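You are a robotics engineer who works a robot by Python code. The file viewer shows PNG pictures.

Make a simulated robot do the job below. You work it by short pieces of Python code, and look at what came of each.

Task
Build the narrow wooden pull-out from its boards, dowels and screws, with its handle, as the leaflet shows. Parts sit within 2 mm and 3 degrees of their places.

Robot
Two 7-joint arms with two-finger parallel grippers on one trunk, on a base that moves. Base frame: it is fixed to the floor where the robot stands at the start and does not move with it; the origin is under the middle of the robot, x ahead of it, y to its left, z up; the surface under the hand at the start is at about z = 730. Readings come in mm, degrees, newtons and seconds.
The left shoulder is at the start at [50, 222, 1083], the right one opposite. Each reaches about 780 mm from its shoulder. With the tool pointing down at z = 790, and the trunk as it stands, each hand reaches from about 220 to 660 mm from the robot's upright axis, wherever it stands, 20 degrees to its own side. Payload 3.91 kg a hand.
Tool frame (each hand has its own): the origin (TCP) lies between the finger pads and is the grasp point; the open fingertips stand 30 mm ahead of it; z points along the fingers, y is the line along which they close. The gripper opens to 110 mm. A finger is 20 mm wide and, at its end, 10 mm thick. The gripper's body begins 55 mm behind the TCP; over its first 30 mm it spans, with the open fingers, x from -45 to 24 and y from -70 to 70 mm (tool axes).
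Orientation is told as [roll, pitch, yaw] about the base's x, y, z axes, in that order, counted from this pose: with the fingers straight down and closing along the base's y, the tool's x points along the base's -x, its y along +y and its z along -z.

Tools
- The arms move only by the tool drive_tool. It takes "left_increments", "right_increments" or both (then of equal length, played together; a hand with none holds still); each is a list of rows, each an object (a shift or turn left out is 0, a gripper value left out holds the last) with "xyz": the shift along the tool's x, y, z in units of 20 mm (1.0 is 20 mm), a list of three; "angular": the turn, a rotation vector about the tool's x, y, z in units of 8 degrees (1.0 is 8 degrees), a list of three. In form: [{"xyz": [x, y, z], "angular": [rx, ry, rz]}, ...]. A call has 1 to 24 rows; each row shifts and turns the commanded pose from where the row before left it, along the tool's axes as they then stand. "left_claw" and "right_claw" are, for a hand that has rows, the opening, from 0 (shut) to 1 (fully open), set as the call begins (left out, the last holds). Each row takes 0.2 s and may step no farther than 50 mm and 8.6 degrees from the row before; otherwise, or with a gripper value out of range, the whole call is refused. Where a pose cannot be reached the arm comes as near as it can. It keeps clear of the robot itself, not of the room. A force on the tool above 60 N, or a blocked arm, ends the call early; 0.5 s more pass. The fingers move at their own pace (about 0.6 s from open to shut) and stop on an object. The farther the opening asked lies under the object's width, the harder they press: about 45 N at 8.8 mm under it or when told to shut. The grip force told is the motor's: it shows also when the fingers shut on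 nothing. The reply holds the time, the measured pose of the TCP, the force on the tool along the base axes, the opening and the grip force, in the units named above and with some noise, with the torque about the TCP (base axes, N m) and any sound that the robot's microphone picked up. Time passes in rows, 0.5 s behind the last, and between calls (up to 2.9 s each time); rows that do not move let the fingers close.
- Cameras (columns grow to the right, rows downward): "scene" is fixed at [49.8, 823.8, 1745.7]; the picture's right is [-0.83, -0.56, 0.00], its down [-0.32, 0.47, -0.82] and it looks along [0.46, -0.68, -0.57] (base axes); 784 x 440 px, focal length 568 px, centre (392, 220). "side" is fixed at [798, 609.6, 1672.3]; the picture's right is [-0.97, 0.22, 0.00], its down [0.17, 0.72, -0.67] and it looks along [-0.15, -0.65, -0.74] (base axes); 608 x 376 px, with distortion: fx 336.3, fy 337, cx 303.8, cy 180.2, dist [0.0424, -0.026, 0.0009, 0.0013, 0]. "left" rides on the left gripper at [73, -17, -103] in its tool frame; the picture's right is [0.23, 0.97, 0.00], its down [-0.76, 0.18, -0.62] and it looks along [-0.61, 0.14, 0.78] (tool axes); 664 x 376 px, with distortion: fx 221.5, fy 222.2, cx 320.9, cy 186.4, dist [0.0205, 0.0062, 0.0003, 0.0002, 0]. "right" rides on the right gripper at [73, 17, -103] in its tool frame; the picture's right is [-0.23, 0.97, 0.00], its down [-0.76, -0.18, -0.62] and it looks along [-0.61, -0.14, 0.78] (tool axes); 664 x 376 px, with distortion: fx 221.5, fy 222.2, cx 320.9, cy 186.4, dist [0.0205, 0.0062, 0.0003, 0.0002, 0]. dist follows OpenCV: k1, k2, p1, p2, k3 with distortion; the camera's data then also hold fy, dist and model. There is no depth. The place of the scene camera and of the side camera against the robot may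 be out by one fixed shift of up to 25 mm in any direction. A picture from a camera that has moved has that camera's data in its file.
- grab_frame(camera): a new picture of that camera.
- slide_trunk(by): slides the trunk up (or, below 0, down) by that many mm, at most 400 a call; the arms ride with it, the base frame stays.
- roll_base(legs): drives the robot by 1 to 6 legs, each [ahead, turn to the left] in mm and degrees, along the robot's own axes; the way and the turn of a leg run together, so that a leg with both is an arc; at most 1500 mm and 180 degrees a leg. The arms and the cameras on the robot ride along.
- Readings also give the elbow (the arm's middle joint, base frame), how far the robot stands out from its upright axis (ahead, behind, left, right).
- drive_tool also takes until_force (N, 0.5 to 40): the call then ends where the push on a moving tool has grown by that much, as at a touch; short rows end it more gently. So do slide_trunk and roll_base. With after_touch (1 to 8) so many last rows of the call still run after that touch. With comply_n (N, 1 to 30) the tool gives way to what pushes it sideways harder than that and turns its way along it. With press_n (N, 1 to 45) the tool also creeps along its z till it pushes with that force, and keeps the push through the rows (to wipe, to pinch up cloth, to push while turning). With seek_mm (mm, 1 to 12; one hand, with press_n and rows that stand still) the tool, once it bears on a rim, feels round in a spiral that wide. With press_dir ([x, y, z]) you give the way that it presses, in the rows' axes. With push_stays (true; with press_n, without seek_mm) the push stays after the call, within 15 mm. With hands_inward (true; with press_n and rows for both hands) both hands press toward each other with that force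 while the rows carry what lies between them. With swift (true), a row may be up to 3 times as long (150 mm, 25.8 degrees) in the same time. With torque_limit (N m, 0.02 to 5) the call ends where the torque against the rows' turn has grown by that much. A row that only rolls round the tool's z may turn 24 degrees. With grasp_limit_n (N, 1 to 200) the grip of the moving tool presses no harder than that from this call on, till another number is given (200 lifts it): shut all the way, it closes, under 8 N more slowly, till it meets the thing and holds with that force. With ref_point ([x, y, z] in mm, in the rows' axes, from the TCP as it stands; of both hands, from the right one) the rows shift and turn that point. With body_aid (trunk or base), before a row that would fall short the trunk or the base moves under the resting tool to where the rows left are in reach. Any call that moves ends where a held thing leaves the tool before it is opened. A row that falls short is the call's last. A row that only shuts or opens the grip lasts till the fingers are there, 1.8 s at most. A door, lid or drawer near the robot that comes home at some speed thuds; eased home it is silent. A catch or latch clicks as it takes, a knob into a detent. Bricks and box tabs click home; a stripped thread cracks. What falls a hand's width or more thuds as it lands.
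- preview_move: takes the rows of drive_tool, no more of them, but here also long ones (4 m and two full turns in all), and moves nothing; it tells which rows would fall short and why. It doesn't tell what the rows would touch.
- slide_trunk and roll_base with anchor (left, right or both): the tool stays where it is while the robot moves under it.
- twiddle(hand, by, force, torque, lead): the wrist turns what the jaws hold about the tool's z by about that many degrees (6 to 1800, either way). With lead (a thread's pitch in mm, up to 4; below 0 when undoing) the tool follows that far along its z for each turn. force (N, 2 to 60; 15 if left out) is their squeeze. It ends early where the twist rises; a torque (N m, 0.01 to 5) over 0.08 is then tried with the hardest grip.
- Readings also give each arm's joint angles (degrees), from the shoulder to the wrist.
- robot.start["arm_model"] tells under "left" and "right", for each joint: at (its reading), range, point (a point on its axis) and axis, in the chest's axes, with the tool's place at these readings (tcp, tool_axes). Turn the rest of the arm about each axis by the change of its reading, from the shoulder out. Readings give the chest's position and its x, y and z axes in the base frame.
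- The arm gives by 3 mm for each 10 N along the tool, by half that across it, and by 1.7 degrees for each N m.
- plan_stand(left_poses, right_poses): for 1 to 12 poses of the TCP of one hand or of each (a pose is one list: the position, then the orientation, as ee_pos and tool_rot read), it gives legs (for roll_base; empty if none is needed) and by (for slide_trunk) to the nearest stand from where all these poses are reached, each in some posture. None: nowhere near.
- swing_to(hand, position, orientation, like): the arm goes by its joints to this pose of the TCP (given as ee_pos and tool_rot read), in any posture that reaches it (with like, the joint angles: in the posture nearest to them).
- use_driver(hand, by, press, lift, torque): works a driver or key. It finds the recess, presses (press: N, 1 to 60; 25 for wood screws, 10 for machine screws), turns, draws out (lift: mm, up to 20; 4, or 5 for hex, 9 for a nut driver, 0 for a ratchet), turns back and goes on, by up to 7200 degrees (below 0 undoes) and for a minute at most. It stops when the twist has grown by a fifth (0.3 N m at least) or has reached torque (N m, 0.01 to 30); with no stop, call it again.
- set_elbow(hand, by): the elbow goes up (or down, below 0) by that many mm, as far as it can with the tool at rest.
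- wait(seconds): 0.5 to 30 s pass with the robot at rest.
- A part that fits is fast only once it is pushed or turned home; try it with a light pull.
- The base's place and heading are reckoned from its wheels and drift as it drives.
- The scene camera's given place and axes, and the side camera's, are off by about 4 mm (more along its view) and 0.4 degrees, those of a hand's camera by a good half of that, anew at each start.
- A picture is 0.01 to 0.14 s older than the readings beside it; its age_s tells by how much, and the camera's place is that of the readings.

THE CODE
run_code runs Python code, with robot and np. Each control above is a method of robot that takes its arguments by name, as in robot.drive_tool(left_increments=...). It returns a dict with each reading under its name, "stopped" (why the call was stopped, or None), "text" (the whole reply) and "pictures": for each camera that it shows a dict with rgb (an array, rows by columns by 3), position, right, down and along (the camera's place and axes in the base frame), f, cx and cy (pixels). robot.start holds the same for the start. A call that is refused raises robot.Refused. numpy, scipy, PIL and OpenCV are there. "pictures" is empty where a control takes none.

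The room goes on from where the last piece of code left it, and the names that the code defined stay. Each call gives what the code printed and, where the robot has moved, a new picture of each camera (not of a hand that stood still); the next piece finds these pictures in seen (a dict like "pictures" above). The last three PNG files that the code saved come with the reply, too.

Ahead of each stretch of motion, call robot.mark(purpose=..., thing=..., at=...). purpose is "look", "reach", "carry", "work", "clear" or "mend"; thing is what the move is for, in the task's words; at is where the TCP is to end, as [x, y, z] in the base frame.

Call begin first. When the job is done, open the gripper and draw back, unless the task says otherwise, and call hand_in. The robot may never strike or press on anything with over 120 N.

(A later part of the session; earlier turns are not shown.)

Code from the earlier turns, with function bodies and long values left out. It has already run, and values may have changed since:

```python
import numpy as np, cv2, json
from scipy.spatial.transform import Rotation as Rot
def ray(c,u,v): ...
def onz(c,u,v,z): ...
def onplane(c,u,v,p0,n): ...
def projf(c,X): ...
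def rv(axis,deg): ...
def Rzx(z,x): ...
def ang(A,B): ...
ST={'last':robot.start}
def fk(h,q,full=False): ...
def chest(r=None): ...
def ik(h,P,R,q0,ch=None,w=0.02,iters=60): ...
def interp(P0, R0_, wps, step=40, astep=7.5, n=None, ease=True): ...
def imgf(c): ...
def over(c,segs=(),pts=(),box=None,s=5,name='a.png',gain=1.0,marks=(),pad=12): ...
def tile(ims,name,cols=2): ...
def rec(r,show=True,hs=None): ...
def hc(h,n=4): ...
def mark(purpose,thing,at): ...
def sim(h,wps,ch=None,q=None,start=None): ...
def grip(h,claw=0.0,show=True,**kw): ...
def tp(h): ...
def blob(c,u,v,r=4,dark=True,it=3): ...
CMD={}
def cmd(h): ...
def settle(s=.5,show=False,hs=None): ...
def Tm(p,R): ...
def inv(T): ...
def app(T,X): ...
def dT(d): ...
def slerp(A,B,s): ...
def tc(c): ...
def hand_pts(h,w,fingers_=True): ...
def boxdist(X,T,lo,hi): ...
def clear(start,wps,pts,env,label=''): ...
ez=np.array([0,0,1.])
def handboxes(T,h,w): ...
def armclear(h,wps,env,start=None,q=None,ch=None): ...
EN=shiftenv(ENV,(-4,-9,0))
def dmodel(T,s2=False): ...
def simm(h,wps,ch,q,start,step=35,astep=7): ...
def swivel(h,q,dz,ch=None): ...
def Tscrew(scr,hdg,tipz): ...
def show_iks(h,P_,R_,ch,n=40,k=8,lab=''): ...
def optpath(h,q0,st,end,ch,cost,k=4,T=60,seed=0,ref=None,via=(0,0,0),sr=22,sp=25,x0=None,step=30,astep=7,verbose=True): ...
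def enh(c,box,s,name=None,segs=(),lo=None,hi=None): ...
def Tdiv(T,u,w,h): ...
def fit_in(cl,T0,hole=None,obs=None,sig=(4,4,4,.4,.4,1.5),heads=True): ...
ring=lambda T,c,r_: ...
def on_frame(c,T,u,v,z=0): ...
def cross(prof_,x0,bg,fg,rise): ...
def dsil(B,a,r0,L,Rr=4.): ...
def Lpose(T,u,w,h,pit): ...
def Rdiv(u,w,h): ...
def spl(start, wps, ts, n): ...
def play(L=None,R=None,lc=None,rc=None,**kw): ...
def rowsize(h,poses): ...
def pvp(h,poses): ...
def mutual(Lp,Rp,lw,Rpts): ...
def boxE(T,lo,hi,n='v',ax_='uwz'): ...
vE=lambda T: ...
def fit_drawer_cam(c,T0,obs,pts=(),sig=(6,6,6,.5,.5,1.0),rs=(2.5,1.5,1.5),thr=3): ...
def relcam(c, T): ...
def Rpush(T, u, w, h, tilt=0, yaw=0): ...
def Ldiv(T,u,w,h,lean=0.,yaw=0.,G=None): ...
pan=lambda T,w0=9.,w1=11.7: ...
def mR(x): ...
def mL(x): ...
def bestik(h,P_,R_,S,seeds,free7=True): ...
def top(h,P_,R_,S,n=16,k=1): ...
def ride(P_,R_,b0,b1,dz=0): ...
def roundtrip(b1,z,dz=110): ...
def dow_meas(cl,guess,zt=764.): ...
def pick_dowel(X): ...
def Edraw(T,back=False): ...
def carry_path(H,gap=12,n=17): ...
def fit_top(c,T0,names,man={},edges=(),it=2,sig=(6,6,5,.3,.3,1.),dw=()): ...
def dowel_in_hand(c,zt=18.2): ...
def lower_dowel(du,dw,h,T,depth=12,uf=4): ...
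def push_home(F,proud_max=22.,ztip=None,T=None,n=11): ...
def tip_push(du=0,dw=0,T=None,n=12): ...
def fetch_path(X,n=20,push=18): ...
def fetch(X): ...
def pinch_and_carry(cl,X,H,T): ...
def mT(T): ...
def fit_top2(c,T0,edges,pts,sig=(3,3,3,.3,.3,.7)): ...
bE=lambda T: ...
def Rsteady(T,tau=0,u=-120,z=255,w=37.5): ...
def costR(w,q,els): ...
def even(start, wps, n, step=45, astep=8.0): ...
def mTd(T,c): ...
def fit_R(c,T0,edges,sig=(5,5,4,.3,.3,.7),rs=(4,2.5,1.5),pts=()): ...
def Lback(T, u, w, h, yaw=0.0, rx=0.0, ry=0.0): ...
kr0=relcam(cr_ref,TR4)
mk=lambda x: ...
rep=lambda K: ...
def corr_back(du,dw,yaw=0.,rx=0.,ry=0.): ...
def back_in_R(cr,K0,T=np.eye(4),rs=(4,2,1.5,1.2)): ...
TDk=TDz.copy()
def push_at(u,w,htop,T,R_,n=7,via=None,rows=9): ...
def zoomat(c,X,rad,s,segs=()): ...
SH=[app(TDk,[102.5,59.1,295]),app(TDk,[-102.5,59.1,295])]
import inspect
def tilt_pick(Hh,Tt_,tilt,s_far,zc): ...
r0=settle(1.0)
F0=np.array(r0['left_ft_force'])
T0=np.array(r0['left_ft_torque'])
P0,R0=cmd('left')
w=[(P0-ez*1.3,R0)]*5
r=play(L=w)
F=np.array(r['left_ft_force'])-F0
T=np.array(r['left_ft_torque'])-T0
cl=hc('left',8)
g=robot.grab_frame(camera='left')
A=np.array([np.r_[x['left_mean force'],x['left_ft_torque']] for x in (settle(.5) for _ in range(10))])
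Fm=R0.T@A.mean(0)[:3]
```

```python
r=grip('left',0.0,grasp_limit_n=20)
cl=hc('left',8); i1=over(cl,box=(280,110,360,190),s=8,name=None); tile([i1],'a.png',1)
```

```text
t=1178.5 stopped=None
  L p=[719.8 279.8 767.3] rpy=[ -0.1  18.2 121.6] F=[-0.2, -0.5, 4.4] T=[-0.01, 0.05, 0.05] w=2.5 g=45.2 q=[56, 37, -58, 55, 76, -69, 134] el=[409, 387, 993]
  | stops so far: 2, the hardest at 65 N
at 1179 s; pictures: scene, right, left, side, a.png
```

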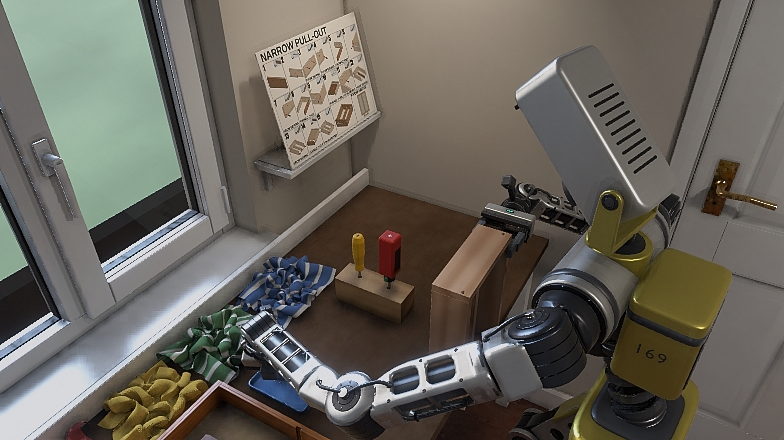

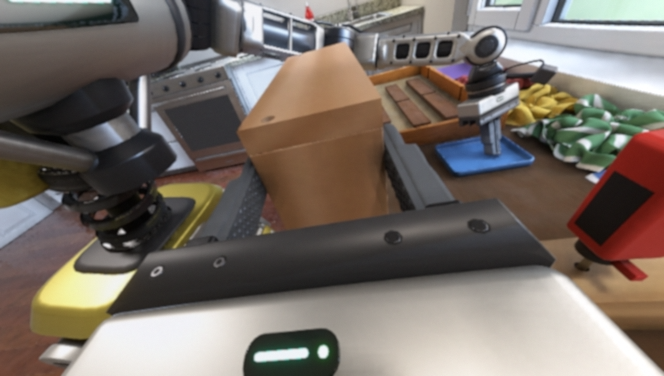

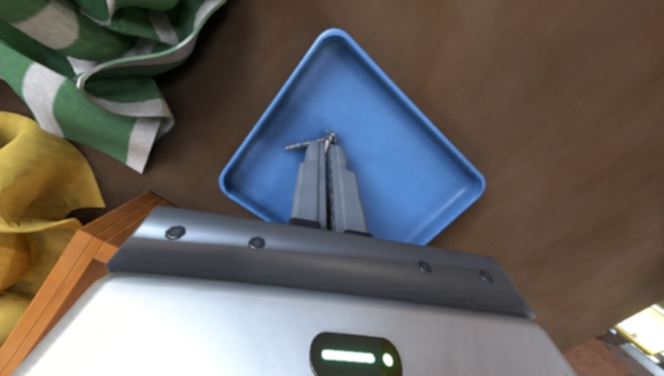

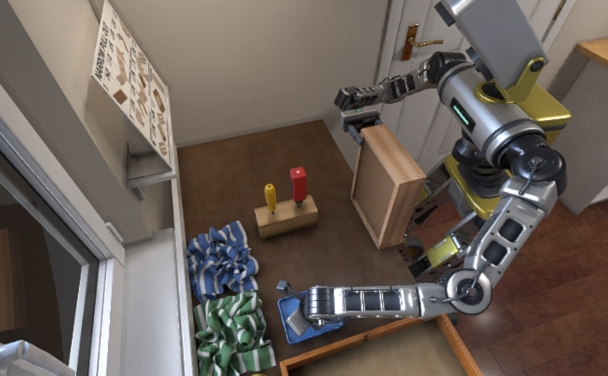

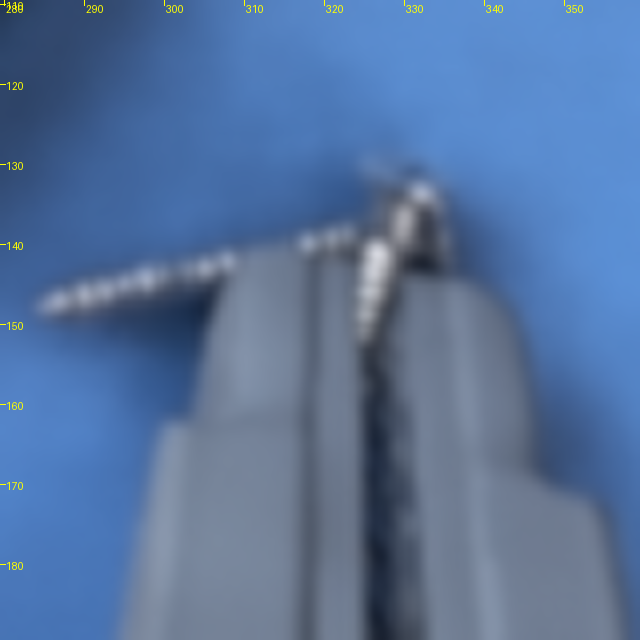

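```python
t=tc(cl); Pn,Rn=cl['tcp']; nz=Rn.T@ez; fl=np.array([-10,0,30.])
Tt=onplane(t,321,173.8,fl+nz*1.2,nz); print('tip',Tt.round(1))
o,d=ray(t,329.8,130.6)
for s in np.arange(135,150,1.5):
    X=o+d*s; print(X.round(1),round(np.linalg.norm(X-Tt),1),round((X-fl)@nz,1))
over(cl,box=(310,120,350,160),s=20,name='a.png')
```

```text
tip [-13.9   1.2  27.4]
[21.4 -1.6 21.9] 35.9 17.5
[20.8 -1.4 23.3] 35.1 16.0
[20.2 -1.2 24.7] 34.4 14.5
[19.6 -1.  26. ] 33.7 13.1
[19.  -0.8 27.4] 33.0 11.6
[18.5 -0.6 28.7] 32.4 10.1
[17.9 -0.4 30.1] 31.9 8.6
[17.3 -0.2 31.5] 31.5 7.1
[16.7 -0.  32.8] 31.1 5.7
[16.1  0.2 34.2] 30.7 4.2
at 1179 s; pictures: a.png
```

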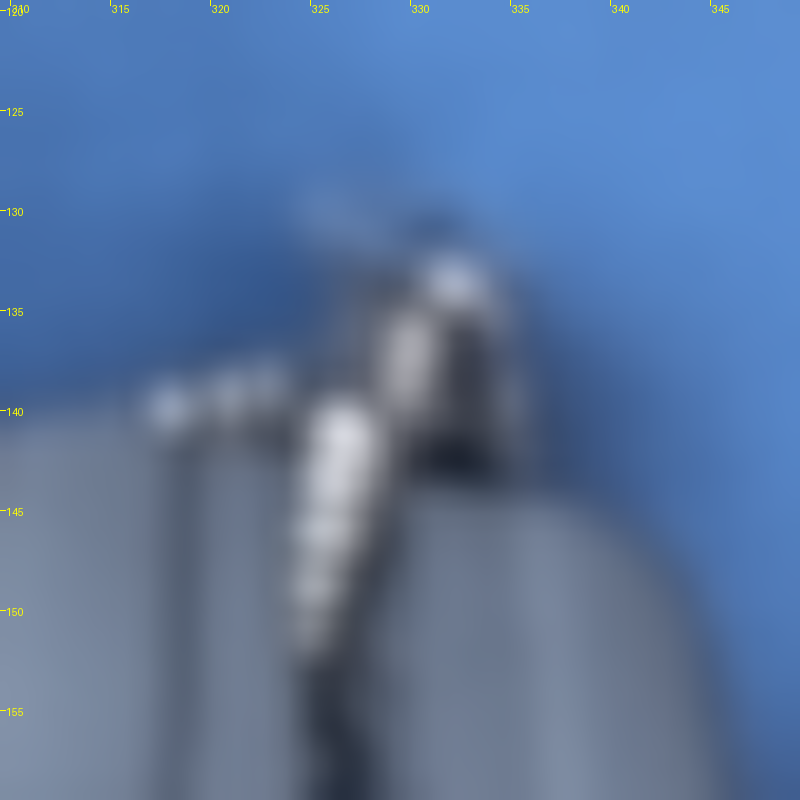

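```python
SCR_H=np.array([18.3,0,29.0]); SCR_T=np.array([-16.5,0,27.3])
ENV={k:v for k,v in EN.items() if k not in('sides','back','tray','wall')}; ENV['pull']=(TDk,(-125,-15,-15),(125,90,295))
print({k:(v[1],v[2]) for k,v in Edraw(TDk,True).items()})
ENV.pop('pull'); ENV['pull']=(TDk,(-110,0,0),(110,75,295)); ENV.update(handboxes(Tm(*tp('right')),'right',74.6))
ptsL=hand_pts('left',3); ptsLs=ptsL[::2]
for hd in(-160,-164,-168,-172):
    Te=Tscrew(SH[1],hd,1038.7-4); X=app(Te,ptsL)
    print(hd,{n:round(float(boxdist(X,*v).min())) for n,v in ENV.items() if boxdist(X,*v).min()<80}, round(float(boxdist(app(Te,hand_pts('left',3,False)),*ENV['pull']).min())))
    show_iks('left',Te[:3,3],Te[:3,:3],chest(),n=30,k=5)
```

```text
{'front': ((-110, 0, -15), (110, 87.6, 0)), 'handle': ((-68, 60, -51), (68, 73, -15)), 'side1': ((95, 0, 0), (110, 75, 280)), 'side2': ((-110, 0, 0), (-95, 75, 280)), 'panel': ((-101, 9, 0), (101, 12.5, 286)), 'div': ((-7.5, 12.7, 0), (7.5, 52.7, 280)), 'backb': ((-110, 0, 280), (110, 75, 295))}
-160 {'red': 37, 'pull': 0, 'right_fing': 2, 'right_body': 22, 'right_cam': 65} 0

    13 [54, 0, -51, 74, -41, 102, -69] [435, 207, 959]
    19 [62, 6, -64, 74, -29, 96, -78] [456, 231, 992]
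    19 [63, 6, -66, 74, -28, 96, -79] [458, 233, 996]
    22 [99, 4, -120, 74, 20, 93, -115] [484, 222, 1159]
    20 [102, 2, -125, 74, 24, 95, -119] [481, 212, 1173]
-164 {'red': 37, 'pull': 0, 'right_fing': 0, 'right_body': 15, 'right_cam': 57} 6

    8 [55, -3, -50, 70, -41, 107, -70] [436, 192, 964]
    14 [64, 3, -65, 70, -28, 101, -79] [459, 216, 999]
    17 [71, 5, -78, 70, -18, 98, -86] [472, 227, 1032]
    17 [98, 1, -120, 70, 19, 98, -115] [483, 206, 1155]
    16 [101, -1, -126, 70, 24, 99, -118] [480, 197, 1169]
-168 {'red': 37, 'pull': 0, 'right_fing': 1, 'right_body': 9, 'right_cam': 50} 12

    8 [63, -1, -63, 66, -30, 107, -77] [455, 196, 996]
    13 [73, 2, -80, 66, -16, 102, -88] [473, 211, 1040]
    12 [97, -2, -120, 66, 18, 103, -114] [481, 190, 1151]
    11 [101, -4, -126, 66, 23, 104, -118] [478, 181, 1165]
-172 {'red': 37, 'pull': 0, 'right_fing': 1, 'right_body': 3, 'right_cam': 42} 18

    8 [75, -1, -82, 61, -15, 107, -89] [473, 194, 1047]
at 1179 s; pictures: none, as the robot has not moved
```

```python
def Tlev(S,hd,tipz,pitch=0.):
    z=np.array([np.cos(np.radians(hd)),np.sin(np.radians(hd)),0]); R_=Rzx(z,ez)@rv([0,1,0],-pitch)   # pitch>0: nose down
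    return Tm(np.array([S[0],S[1],tipz])-R_@SCR_T,R_)
print(Tlev(SH[1],-165,1050,2)[:3,2].round(3))
def armpts(h,q,P_,R_,ch):
    q,e,a,J=ik(h,P_,R_,q,ch,iters=12); return q,np.vstack([J[1]+(J[3]-J[1])*np.linspace(0,1,7)[:,None],J[3]+(J[5]-J[3])*np.linspace(0,1,7)[:,None]]),J
def mkcost(st,q0,env,pts,want=30,ch=None,skip_end=True):
    ch=ch or chest()
    def cost(w,q,els):
        c=0; S=interp(*st,w,35,12); qq=q0
        for i,(P_,R_) in enumerate(S):
            X=pts@R_.T+P_; dend=min(np.linalg.norm(P_-w[-1][0]),np.linalg.norm(P_-st[0]))
            need=min(want,5+dend*.35)
            for n,v in env.items(): c+=max(0,need-boxdist(X,*v).min())*1.5
        for e in els: c+=max(0,75-boxdist(e[None],*env['pull'])[0])
        return c
    return cost
P0,R0=cmd('left'); q0=np.array(ST['last']['left_joint angles'],float)
stA=(P0+np.array([-2,2,32.]),R0); qA=ik('left',*stA,q0)[0]
Te=Tlev(SH[1],-165,1038.7+16); end=(Te[:3,3]+np.array([6,2,0]),Te[:3,:3])
print(ang(stA[1],end[1]), Rot.from_matrix(end[1]@stA[1].T).as_rotvec().round(2))
sim('left',[end],q=qA,start=stA)
oA=optpath('left',qA,stA,end,chest(),mkcost(stA,qA,ENV,ptsL[::5]),T=50,via=(30,20,70))
print([x[0].round().tolist() for x in oA['w']])
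```

```text
[-0.96 -0.26 -0.04]
122.18180117814343 [-1.33  0.53 -1.58]
  sim left q [  58.   -4.  -47.   69.  138. -109.  113.] err 0.0 minmargin 6 elbow [443. 184. 978.] y 184.0 411.0 zmin 970.0
opt 360 281 (137, 611) [  63.   -1.  -56.   69.  145. -105.  108.] 0.0 10 [455. 200. 996.] ymin 200.0
[[638.0, 240.0, 893.0], [569.0, 200.0, 986.0], [511.0, 143.0, 1060.0], [464.0, 55.0, 1095.0], [429.0, -80.0, 1071.0]]
at 1179 s; pictures: none, as the robot has not moved
```

```python
mark('carry','wood screw',Tlev(SH[1],-165,1034.7)[:3,3])
w=[(P0+ez*3,R0),(P0+np.array([-.5,.5,12]),R0),(P0+np.array([-1.2,1.2,24]),R0),stA]
r=play(L=w)
cl=hc('left',8); i1=over(cl,box=(290,100,360,170),s=10,name=None); i2=enh(cl,(310,120,350,160),17.5); tile([i1,i2],'a.png')
```

```text
t=1179.7 stopped=None
  L p=[718.5 281.  798.3] rpy=[ -0.1  18.  121.6] F=[-0.7, 0.0, 0.7] T=[-0.03, 0.0, 0.04] w=2.9 g=20.2 q=[57, 40, -57, 60, 76, -73, 137] el=[410, 401, 1004]
  | stops so far: 2, the hardest at 65 N
  err left [-0.5  1.  -0.4] 0.15
at 1180 s; pictures: scene, right, left, side, a.png
```

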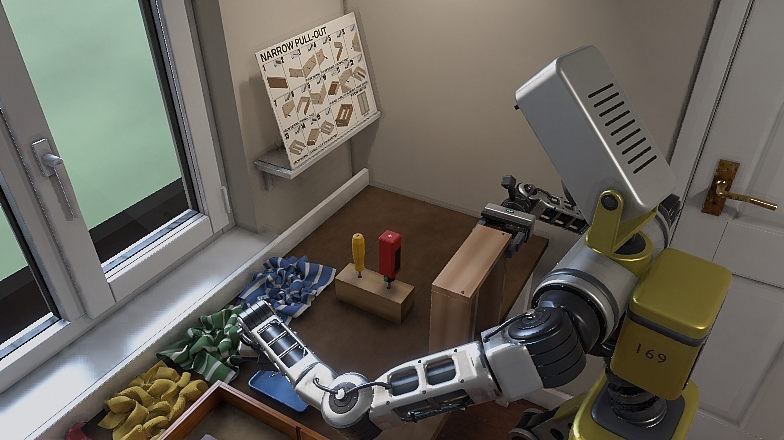

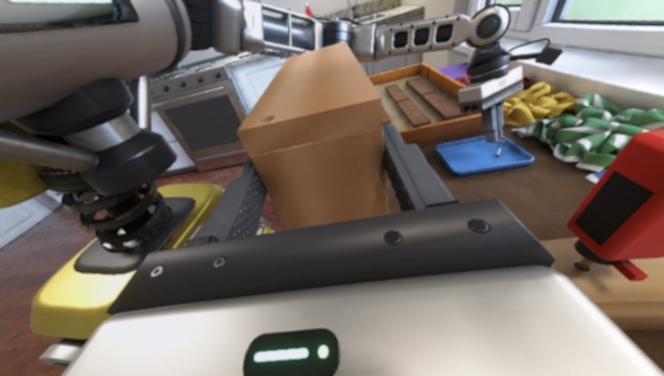

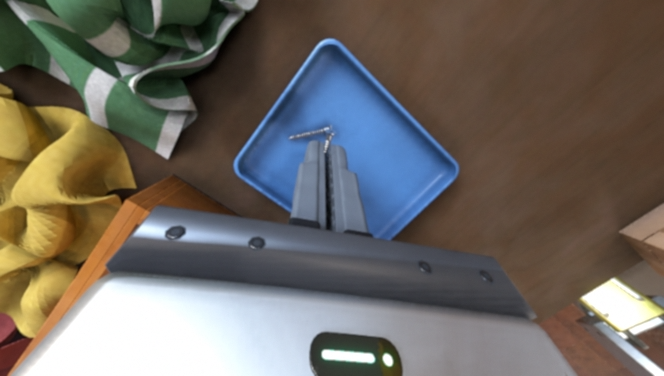

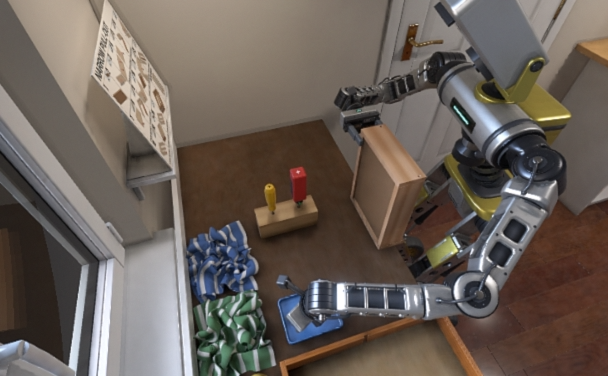

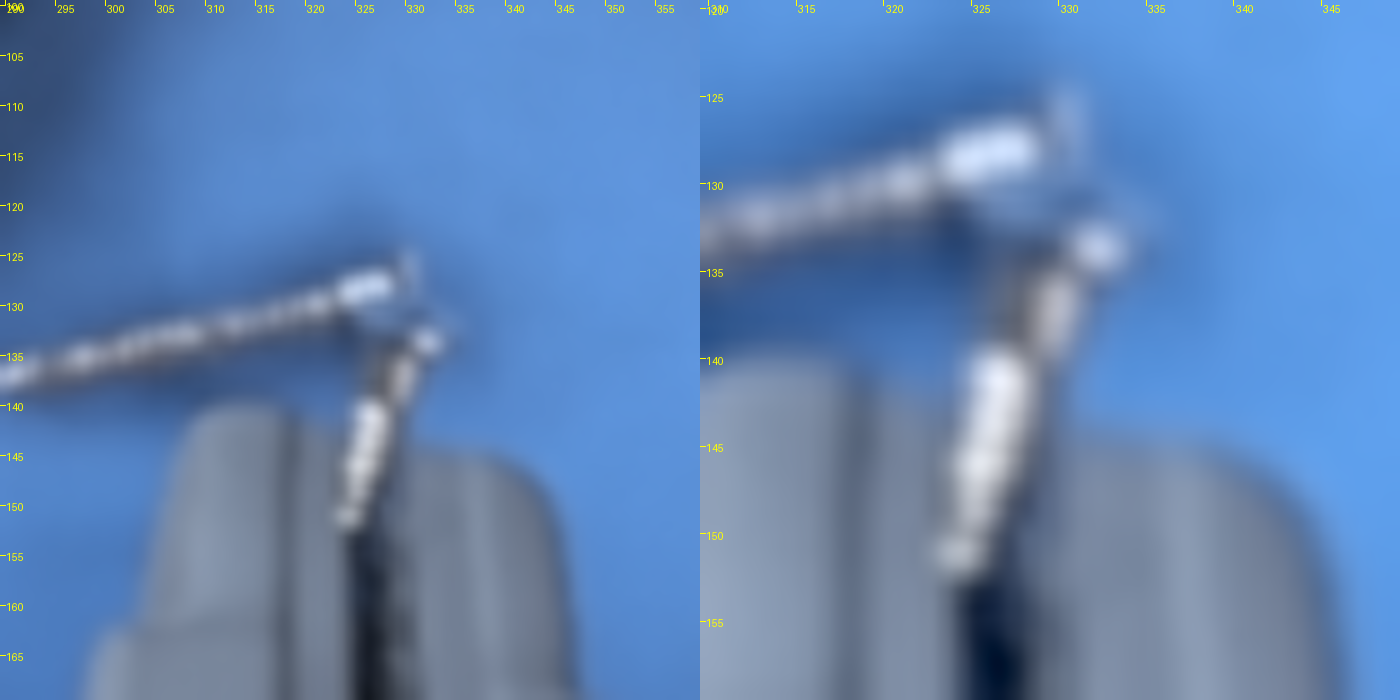

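```python
w=even(cmd('left'),oA['w'],22); print(rowsize('left',w),pvp('left',w))
clear(cmd('left'),w,ptsL,ENV,'carry'); armclear('left',w,ENV)
```

```text
(np.float64(35.9), np.float64(6.4)) every row is in reach
  clear carry {'table': (37, [718, 282, 798]), 'frame': (47, [718, 282, 798]), 'pull': (16, [429, -80, 1071]), 'right_fing': (13, [429, -80, 1071]), 'right_body': (17, [429, -80, 1071])}
  arm axis {'red': 110, 'pull': 56, 'right_fing': 139} [  63.   -1.  -56.   69.  145. -105.  108.] [455. 200. 995.]
at 1180 s; pictures: scene, side
```

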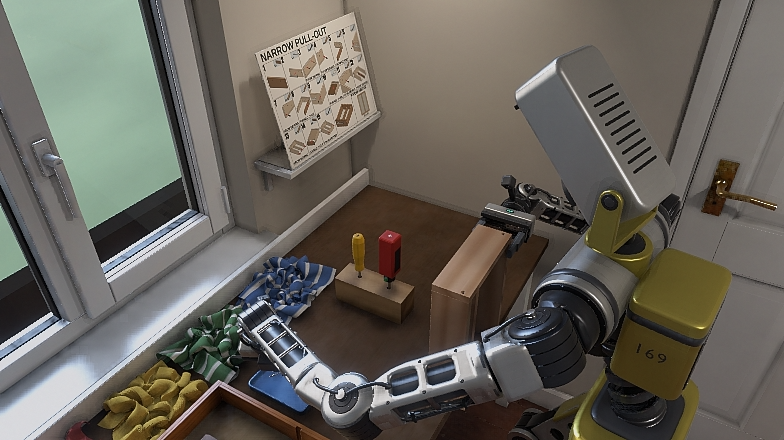

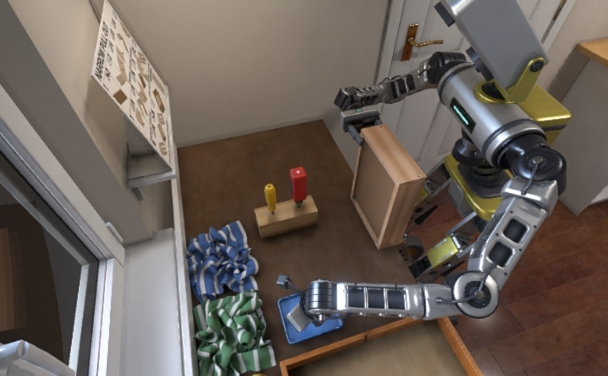

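```python
def armd(h,q,env,ch=None):
    ch=ch or chest(); J=fk(h,q,True)[2]@ch[1].T+ch[0]
    X=np.vstack([J[1]+(J[3]-J[1])*np.linspace(0,1,8)[:,None],J[3]+(J[5]-J[3])*np.linspace(0,1,10)[:,None]]); return min(boxdist(X,*v).min() for v in env)
stA=cmd('left'); qA=np.array(ST['last']['left_joint angles'],float)
c0=mkcost(stA,qA,ENV,ptsL[::5])
def cA(w,q,els): return c0(w,q,els)+max(0,85-armd('left',q,[ENV['pull']]))*4
oA2=optpath('left',qA,stA,end,chest(),cA,T=80,via=(30,20,70),x0=oA['x'],seed=1)
print([x[0].round().tolist() for x in oA2['w']],armd('left',oA2['q'],[ENV['pull']]))
for dz in(30,45,60):
    q1=swivel('left',qA,dz); q,e,mm,els=simm('left',oA['w'],chest(),q1,stA); print(dz,q1.round(),q.round(),round(mm),els[-1].round(),round(armd('left',q,[ENV['pull']])))
```

```text
opt 528 308 (124, 574) [ 75.   5. -76.  69. 162. -99.  96.] 0.0 2 [ 477.  223. 1048.] ymin 223.0
[[647.0, 220.0, 884.0], [583.0, 160.0, 972.0], [525.0, 95.0, 1045.0], [474.0, 18.0, 1084.0], [429.0, -80.0, 1071.0]] 80.6644606533107
30 [ 66.  43. -76.  60.  88. -65. 138.] [  69.    3.  -67.   69.  155. -101.  102.] 9 [ 469.  215. 1024.] 71
45 [ 71.  43. -85.  60.  94. -62. 138.] [  72.    4.  -73.   69.  159. -100.   98.] 5 [ 474.  221. 1038.] 77
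60 [ 76.  43. -94.  60. 101. -58. 137.] [ 75.   5. -76.  69. 162. -99.  96.] 2 [ 477.  223. 1048.] 81
at 1180 s; pictures: none, as the robot has not moved
```

```python
wb=[(a[0]*.35+b[0]*.65,slerp(a[1],b[1],.65)) for a,b in zip(oA['w'],oA2['w'])]
w=even(cmd('left'),wb,21); print(rowsize('left',w),pvp('left',w))
clear(cmd('left'),w,ptsL,ENV,'carry'); armclear('left',w,ENV); armclear('left',w[:15],ENV); print(w[14][0].round())
```

```text
(np.float64(37.1), np.float64(6.6)) every row is in reach
  clear carry {'table': (37, [718, 282, 798]), 'frame': (47, [718, 282, 798]), 'pull': (16, [429, -80, 1071]), 'right_fing': (13, [429, -80, 1071]), 'right_body': (17, [429, -80, 1071])}
  arm axis {'red': 111, 'pull': 61, 'right_fing': 142} [  65.    1.  -60.   69.  148. -104.  106.] [ 460.  206. 1005.]
  arm axis {} [  67.   32.  -53.   77.  141. -113.  104.] [ 443.  367. 1034.]
[ 519.  111. 1051.]
at 1180 s; pictures: scene, side
```

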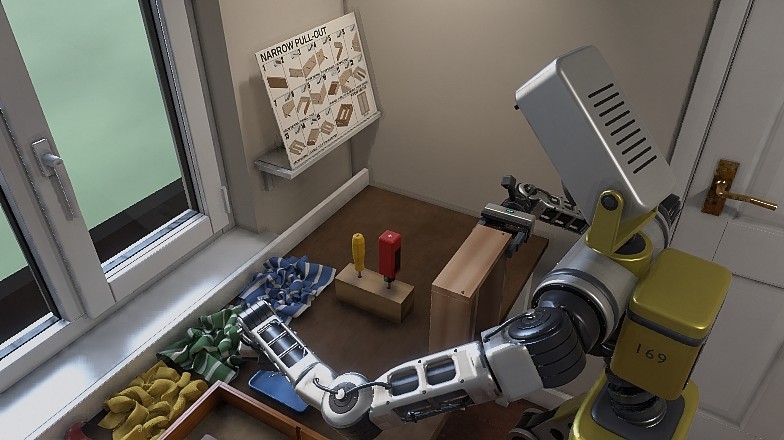

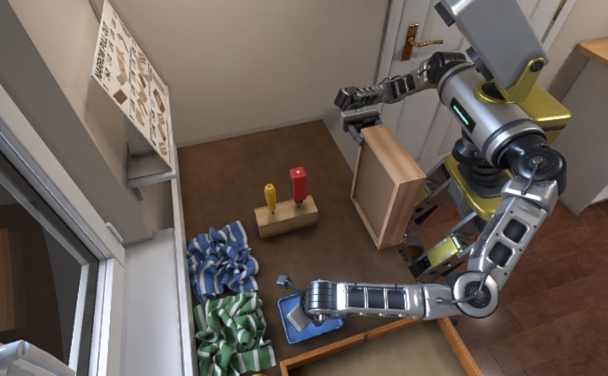

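```python
w=even(cmd('left'),oA['w'],21); armclear('left',w[:18],ENV); print(w[17][0].round())
r=play(L=w[:18]); wrest=w[18:]
q=np.array(ST['last']['left_joint angles'],float); print(armd('left',q,[ENV['pull']])); armclear('left',wrest,ENV)
```

```text
arm axis {'pull': 130} [  63.   20.  -47.   87.  144. -104.  109.] [ 454.  307. 1004.]
[ 454.   27. 1094.]
t=1183.8 stopped=None
  L p=[ 456.5   25.  1092.8] rpy=[-32.5  76.7  -7.1] F=[0.2, -0.1, 0.9] T=[-0.01, -0.01, -0.01] w=2.9 g=19.9 q=[62, 19, -47, 86, 143, -105, 109] el=[450, 306, 1004]
  | stops so far: 2, the hardest at 65 N
  err left [-2.2  2.2  1. ] 0.23
128.9916772288231
  arm axis {'red': 110, 'pull': 55, 'right_fing': 139} [  62.   -1.  -55.   69.  145. -106.  109.] [455. 199. 995.]
at 1184 s; pictures: scene, right, left, side
```

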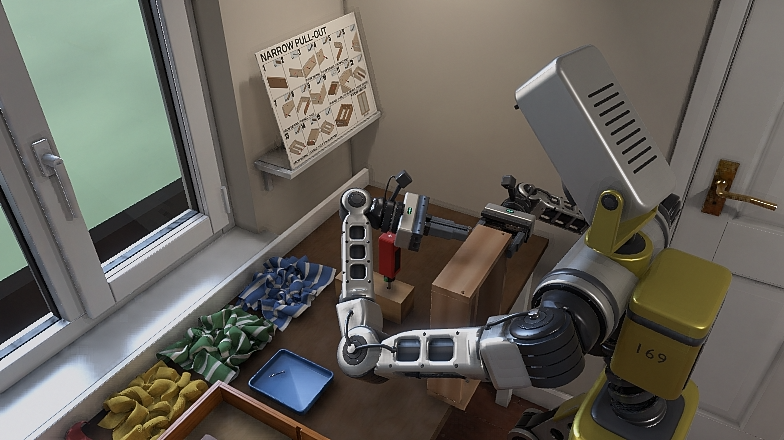

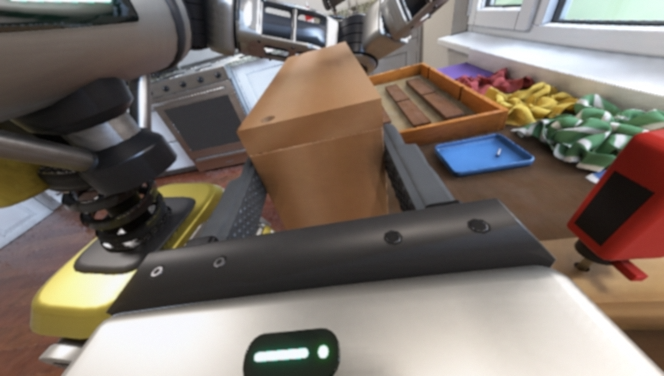

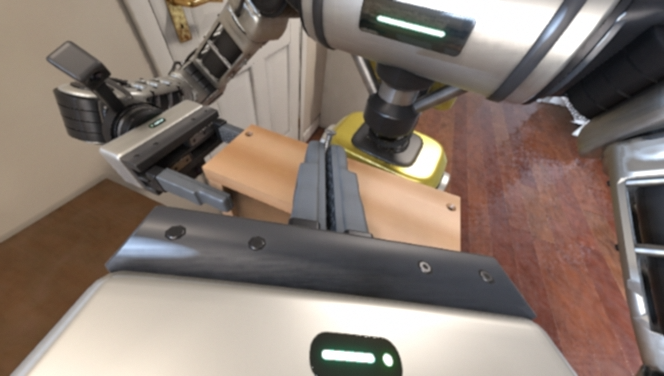

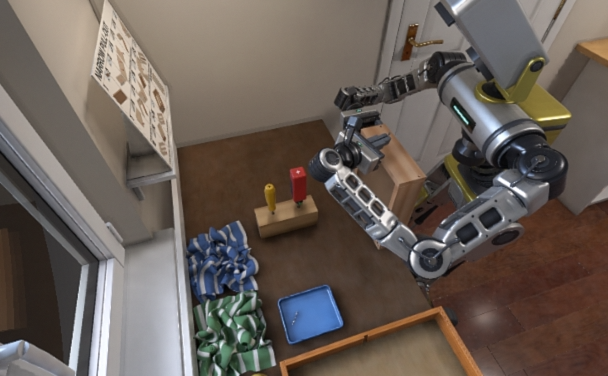

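```python
Tf=Tlev(SH[1],-165,1034.7)
for dz in(25,35,45,55):
    q1=swivel('left',q,dz); q2,e,mm,els=simm('left',wrest+[(Tf[:3,3],Tf[:3,:3])],chest(),q1,cmd('left')); print(dz,q1.round(),q2.round(),round(mm),els[-1].round(),round(armd('left',q2,[ENV['pull']])))
cl=hc('left',8); over(cl,segs=[x for x in bE(TDk,(-110,0,280),(110,75,295))] if False else (),pts=list(SH),box=(190,100,480,260),s=4,name='a.png')
```

```text
25 [  68.   24.  -56.   86.  149. -101.  103.] [  65.    2.  -65.   70.  150. -102.  102.] 12 [ 461.  212. 1004.] 63
35 [  71.   25.  -60.   86.  151. -100.  101.] [  67.    3.  -68.   70.  153. -101.  100.] 10 [ 465.  216. 1013.] 67
45 [ 72.  26. -63.  86. 153. -99.  99.] [  68.    4.  -71.   70.  155. -100.   98.] 7 [ 468.  219. 1020.] 70
55 [ 75.  27. -67.  86. 156. -98.  96.] [ 71.   4. -74.  70. 158. -99.  96.] 5 [ 471.  221. 1029.] 73
at 1184 s; pictures: a.png
```

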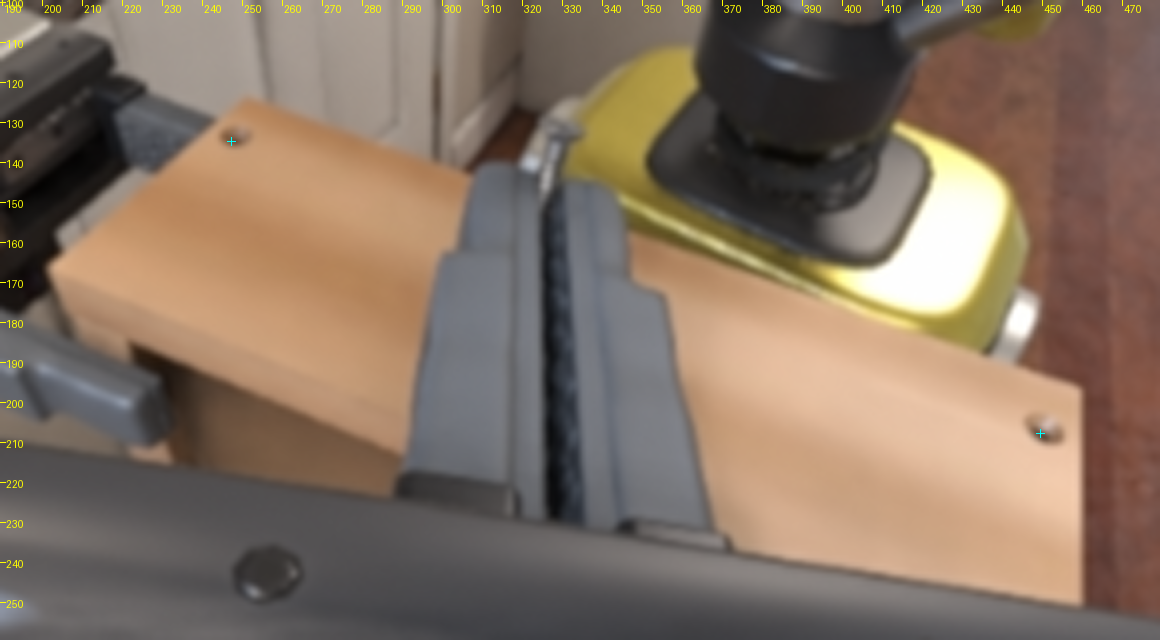

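```python
clA=cl
c_=cmd('left'); r=rec(robot.set_elbow(hand='left',by=40),True,['left']); CMD.pop('left',None)
w=even(cmd('left'),wrest,5); print(rowsize('left',w),pvp('left',w)); armclear('left',w,ENV)
r=play(L=w)
cl=hc('left',8); cr=hc('right',8)
over(cl,pts=list(SH),box=(260,100,420,220),s=6,name='a.png'); over(cr,box=(200,20,400,160),s=5,name='b.png')
```

```text
t=1184.6 stopped=None
  L p=[ 456.3   25.2 1092.6] rpy=[-32.6  76.6  -7.1] F=[0.1, 0.0, 0.4] T=[0.01, -0.02, 0.03] w=2.9 g=19.7 q=[71, 25, -60, 86, 152, -99, 100] el=[464, 331, 1040]
  | stops so far: 2, the hardest at 65 N
(np.float64(22.3), np.float64(3.8)) every row is in reach
  arm axis {'red': 113, 'pull': 71, 'right_fing': 146} [  69.    3.  -67.   69.  155. -101.  101.] [ 469.  216. 1024.]
t=1186.1 stopped=None
  L p=[ 427.6  -79.9 1072.8] rpy=[-116.6   89.7 -101.4] F=[-0.8, 0.6, 0.7] T=[0.01, 0.0, 0.01] w=2.9 g=19.9 q=[67, 2, -64, 70, 152, -102, 103] el=[465, 216, 1015]
  | stops so far: 2, the hardest at 65 N
  err left [ 1.1 -0.  -1.6] 0.31
at 1186 s; pictures: scene, left, side, a.png, b.png
```

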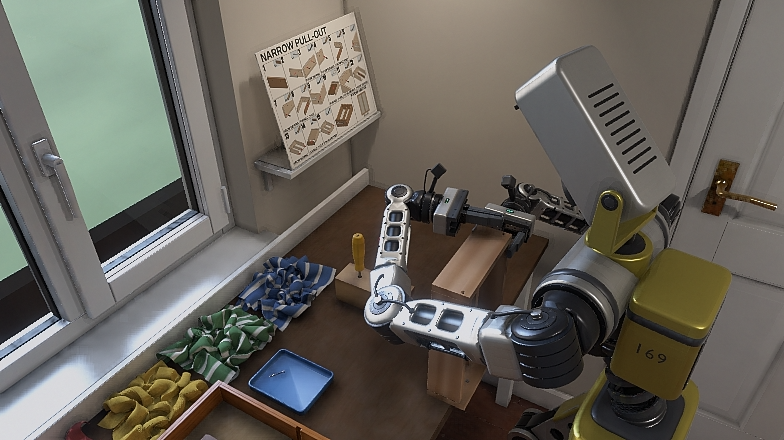

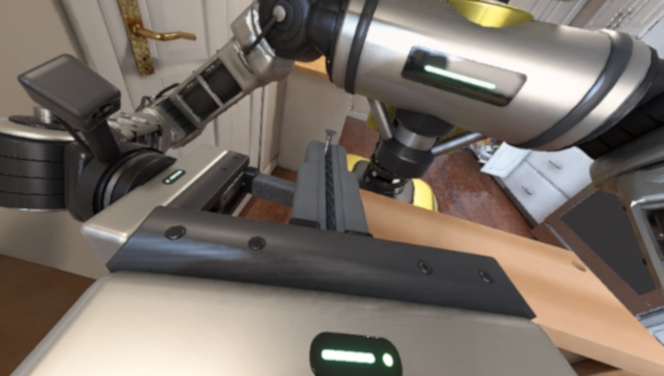

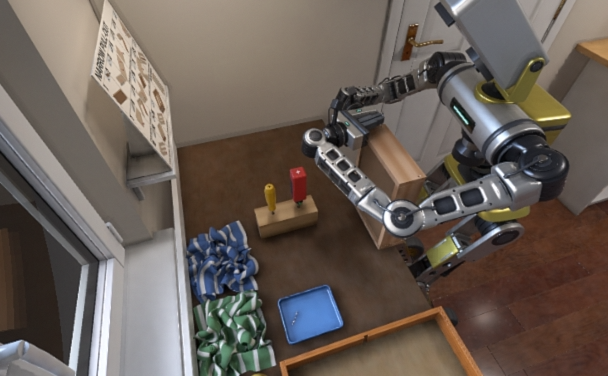

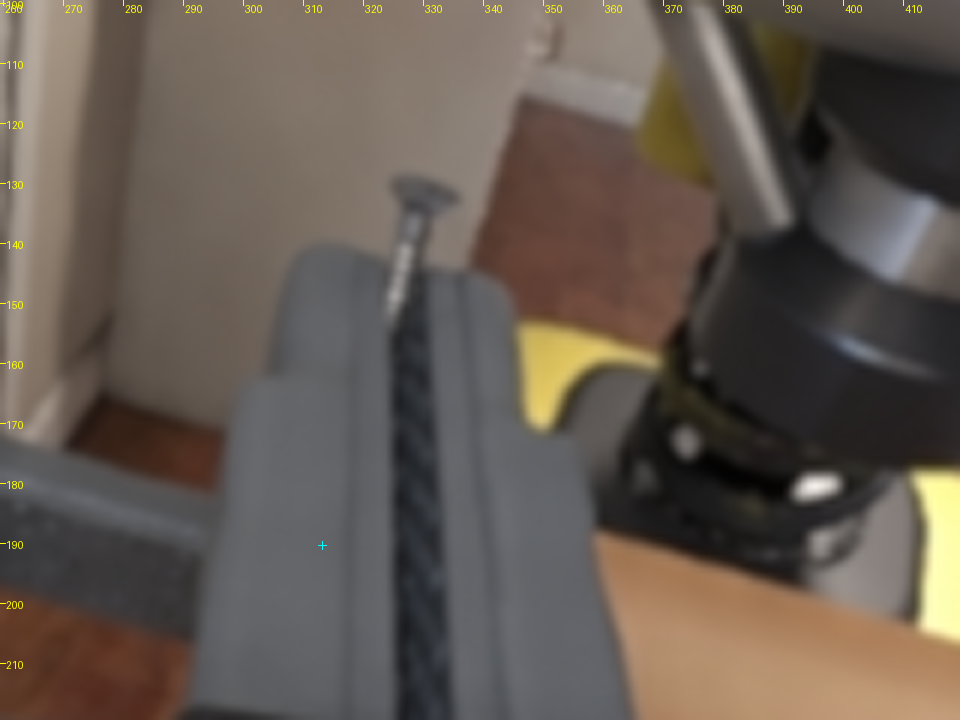

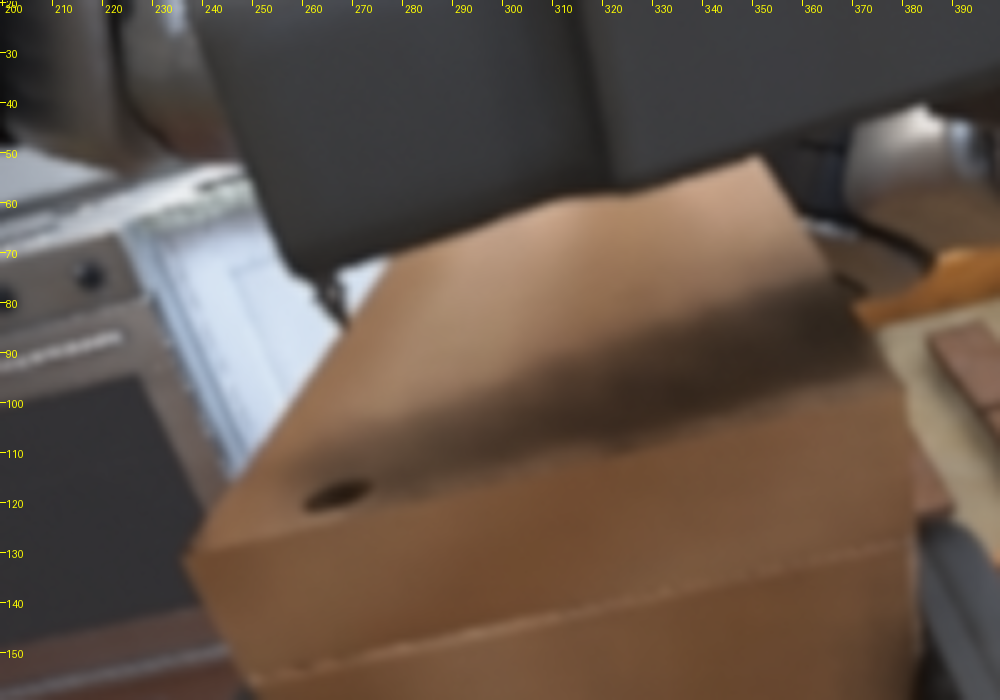

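```python
k=dict(kr0); k['rgb']=cr['rgb']; k['rgbf']=imgf(cr)
SHd=app(inv(TDk),np.array(SH)); print(SHd.round(2))
TLd=inv(TDk)@Tm(*cl['tcp'])
i1=enh(k,(225,0,305,130),6.5,segs=[app(TLd,[SCR_H,SCR_T])]); i2=enh(k,(250,62,290,127),13,segs=[ring(SHd[1],ez,3.8)] if False else ())
tile([i1,i2],'a.png'); print(projf(k,SHd[1]),projf(k,app(TLd,SCR_T)))
E=dmodel(TDk); over(cl,segs=[v for n,v in E.items() if n[0]=='k'],pts=list(SH),box=(340,170,664,376),s=3.5,name='b.png')
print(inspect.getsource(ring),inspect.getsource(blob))
```

```text
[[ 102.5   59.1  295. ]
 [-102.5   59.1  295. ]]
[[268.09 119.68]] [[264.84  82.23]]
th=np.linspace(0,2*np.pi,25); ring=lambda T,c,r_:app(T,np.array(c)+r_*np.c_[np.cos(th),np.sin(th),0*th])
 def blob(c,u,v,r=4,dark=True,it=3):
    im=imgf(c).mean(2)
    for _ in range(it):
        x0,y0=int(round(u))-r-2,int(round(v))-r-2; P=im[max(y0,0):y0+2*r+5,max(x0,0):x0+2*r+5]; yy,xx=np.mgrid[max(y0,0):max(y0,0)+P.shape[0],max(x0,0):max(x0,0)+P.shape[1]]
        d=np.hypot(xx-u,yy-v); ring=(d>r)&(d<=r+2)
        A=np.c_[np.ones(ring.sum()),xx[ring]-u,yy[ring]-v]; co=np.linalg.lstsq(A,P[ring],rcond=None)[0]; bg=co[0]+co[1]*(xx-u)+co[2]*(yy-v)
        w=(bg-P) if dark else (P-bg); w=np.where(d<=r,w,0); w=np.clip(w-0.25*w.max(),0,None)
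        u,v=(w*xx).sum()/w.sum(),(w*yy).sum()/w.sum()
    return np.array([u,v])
at 1186 s; pictures: a.png, b.png
```

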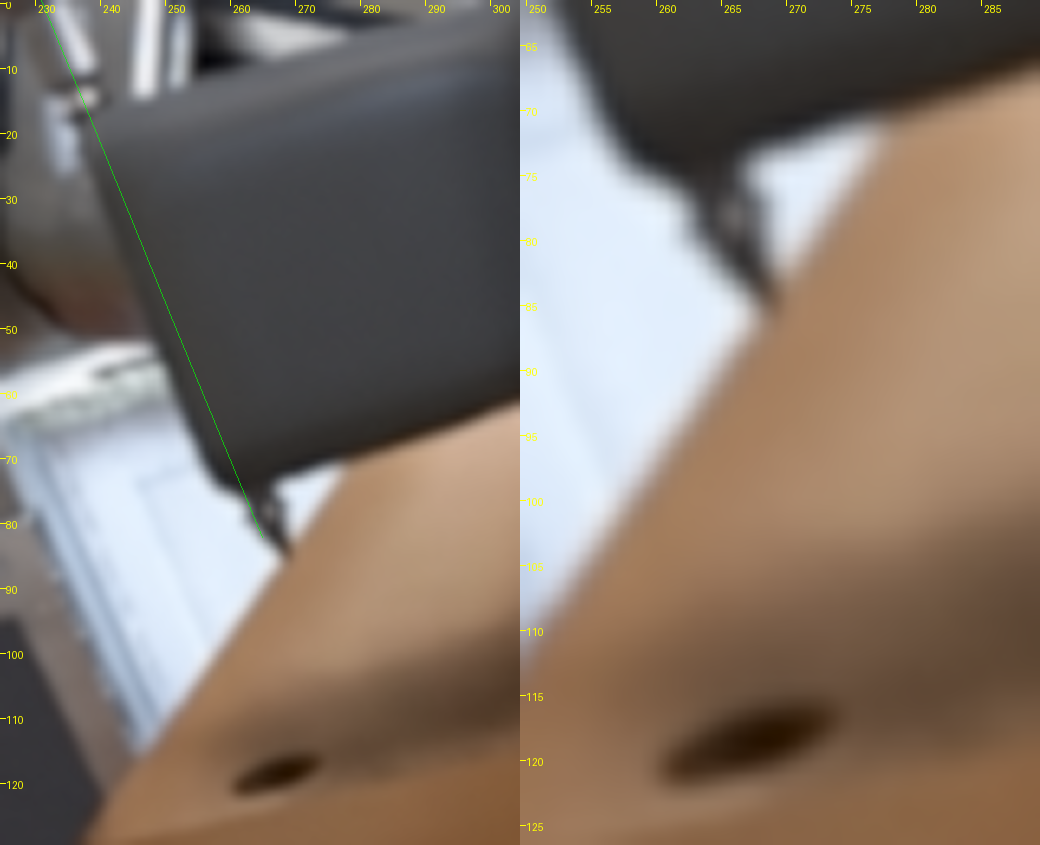

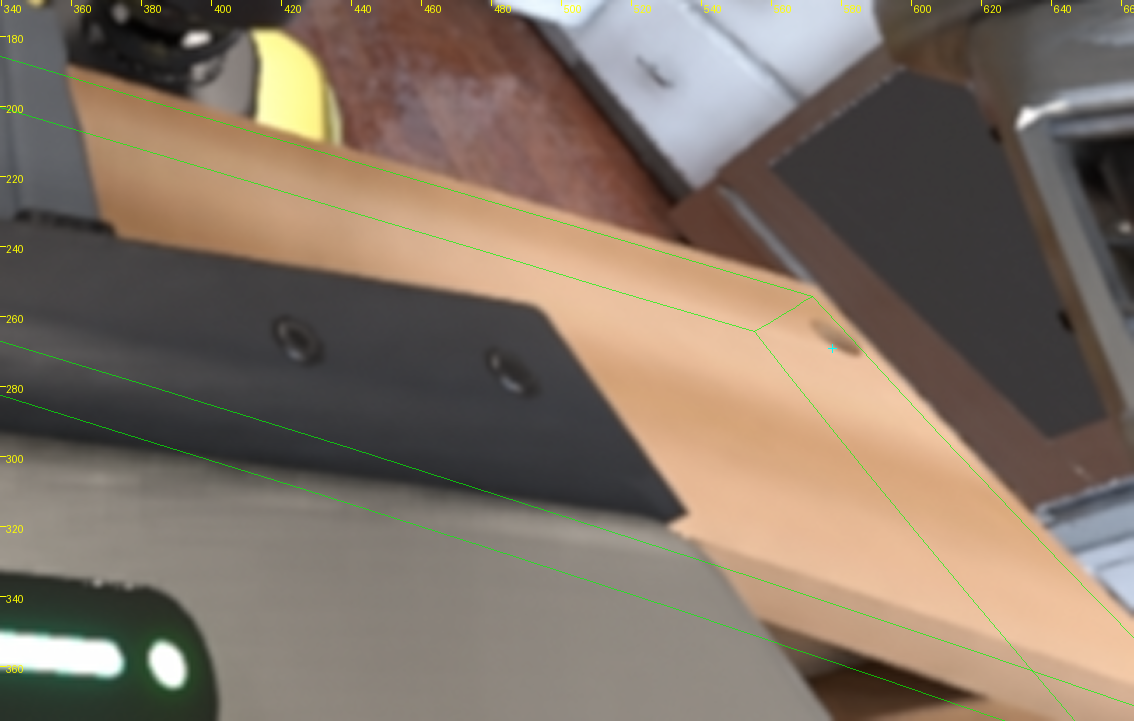

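```python
obs=[('ku11',(.18,.97)),('kw11',(.55,.97)),('ku01',(.72,.9))]
T1=TDk@dT([0,1.5,1.5,0,0,0])
Tfit=fit_drawer_cam(cl,T1,obs,pts=[SHd[0]],sig=(4,4,3,.4,.4,.8))
print((inv(TDk)@Tfit)[:3,3].round(1))
TLd=inv(Tfit)@Tm(*cl['tcp']); tipL=app(TLd,SCR_T); print('tip by L',tipL.round(1))
hb=blob(k,266.7,118.8,7); print('hole px',hb, onz(k,*hb,295).round(1))
for u in(-104,-102.5,-101,-99): print(onplane(k,269.2,85.6,[u,0,0],[1,0,0]).round(1), onplane(k,*hb,[u,0,0],[1,0,0]).round(1))
E=dmodel(Tfit); over(cl,segs=[v for n,v in E.items() if n[0]=='k'],pts=list(app(Tfit,SHd)),box=(340,170,664,376),s=3.5,name='b.png')
# first picture, both holes
TfA=fit_drawer_cam(clA,TDk,[('ku11',(.05,.35)),('ku11',(.62,.95)),('kw11',(.4,.95)),('kw01',(.05,.95)),('ku01',(.05,.4))],pts=list(SHd),sig=(4,4,3,.4,.4,.8)); print((inv(TDk)@TfA)[:3,3].round(1), app(TfA,SHd).round(1), app(Tfit,SHd).round(1))
```

```text
fit [ 0.9   0.38  0.1  -0.1  -0.06 -0.24] [('ku11', 9, -0.05, 0.19), ('kw11', 10, 0.12, 0.07), ('ku01', 10, -0.02, 0.06)]
pts [[0.36, -0.91]]
[0.9 1.9 1.6]
tip by L [-101.8   51.2  311.3]
hole px [267.08 118.57] [-100.4   60.1  295. ]
[-104.    51.7  311.4] [-104.    58.9  296.2]
[-102.5   52.1  311.1] [-102.5   59.4  295.7]
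[-101.    52.5  310.8] [-101.    59.9  295.2]
[-99.   53.1 310.4] [-99.   60.6 294.5]
fit [ 0.81  0.29  1.14 -0.13 -0.17 -0.32] [('ku11', 9, -0.16, 0.26), ('ku11', 7, -0.18, 0.31), ('kw11', 10, 0.1, 0.0), ('kw01', 10, 0.07, 0.19), ('ku01', 7, -0.17, 0.1)]
pts [[0.85, -1.46], [0.86, -0.71]]
[0.8 0.3 1.1] [[ 379.1  115.6 1040. ]
 [ 394.8  -88.8 1039.4]] [[ 377.5  116.  1040.3]
 [ 393.4  -88.4 1040. ]]
at 1186 s; pictures: b.png
```

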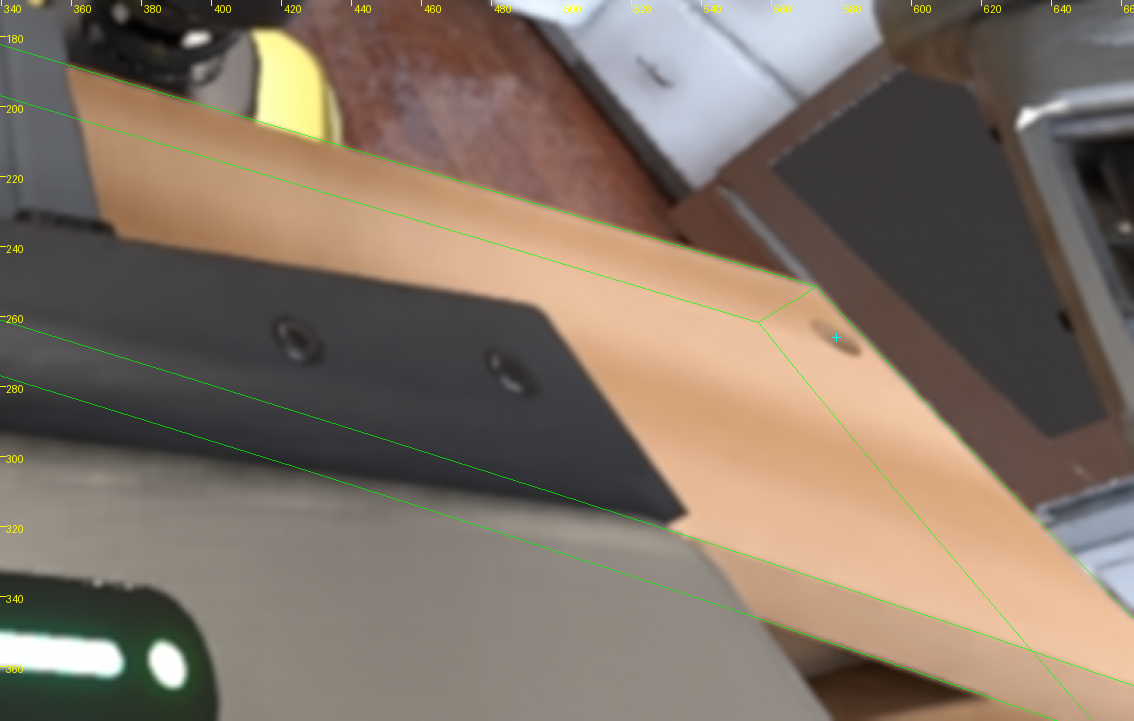

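```python
P0,R0=cmd('left'); dv=Tfit[:3,:3]@np.array([-.7,7.4,-13.7])
Tn=Tm(cl['tcp'][0]+dv-ez*7,cl['tcp'][1]); print(boxdist(app(Tn,hand_pts('left',3,False)),Tfit,(-110,0,0),(110,75,295)).min().round(1), boxdist(app(Tn,hand_pts('left',3,False)),Tm(*tp('right')),(-10,-37-19,-55),(10,37+19,8)).min().round(1))
w=[(P0+dv*np.array([s,s,s*s]),R0) for s in(.35,.7,.9,1)]
r=play(L=w,until_force=4)
cl=hc('left',8); cr=hc('right',8); k=dict(kr0); k['rgb']=cr['rgb']; k['rgbf']=imgf(cr)
i1=enh(k,(215,20,305,140),7); i2=enh(k,(247,90,287,130),16); tile([i1,i2],'a.png')
```

```text
9.2 3.9
t=1187.4 stopped=None
  L p=[ 421.2  -81.7 1058.4] rpy=[-90.9  89.7 -75.7] F=[1.1, 0.0, 0.0] T=[0.01, 0.0, 0.01] w=2.9 g=19.7 q=[65, 3, -65, 71, 151, -101, 102] el=[460, 215, 1007]
  | stops so far: 2, the hardest at 65 N
  err left [ 0.1  0.5 -0.9] 0.36
at 1187 s; pictures: scene, left, side, a.png
```

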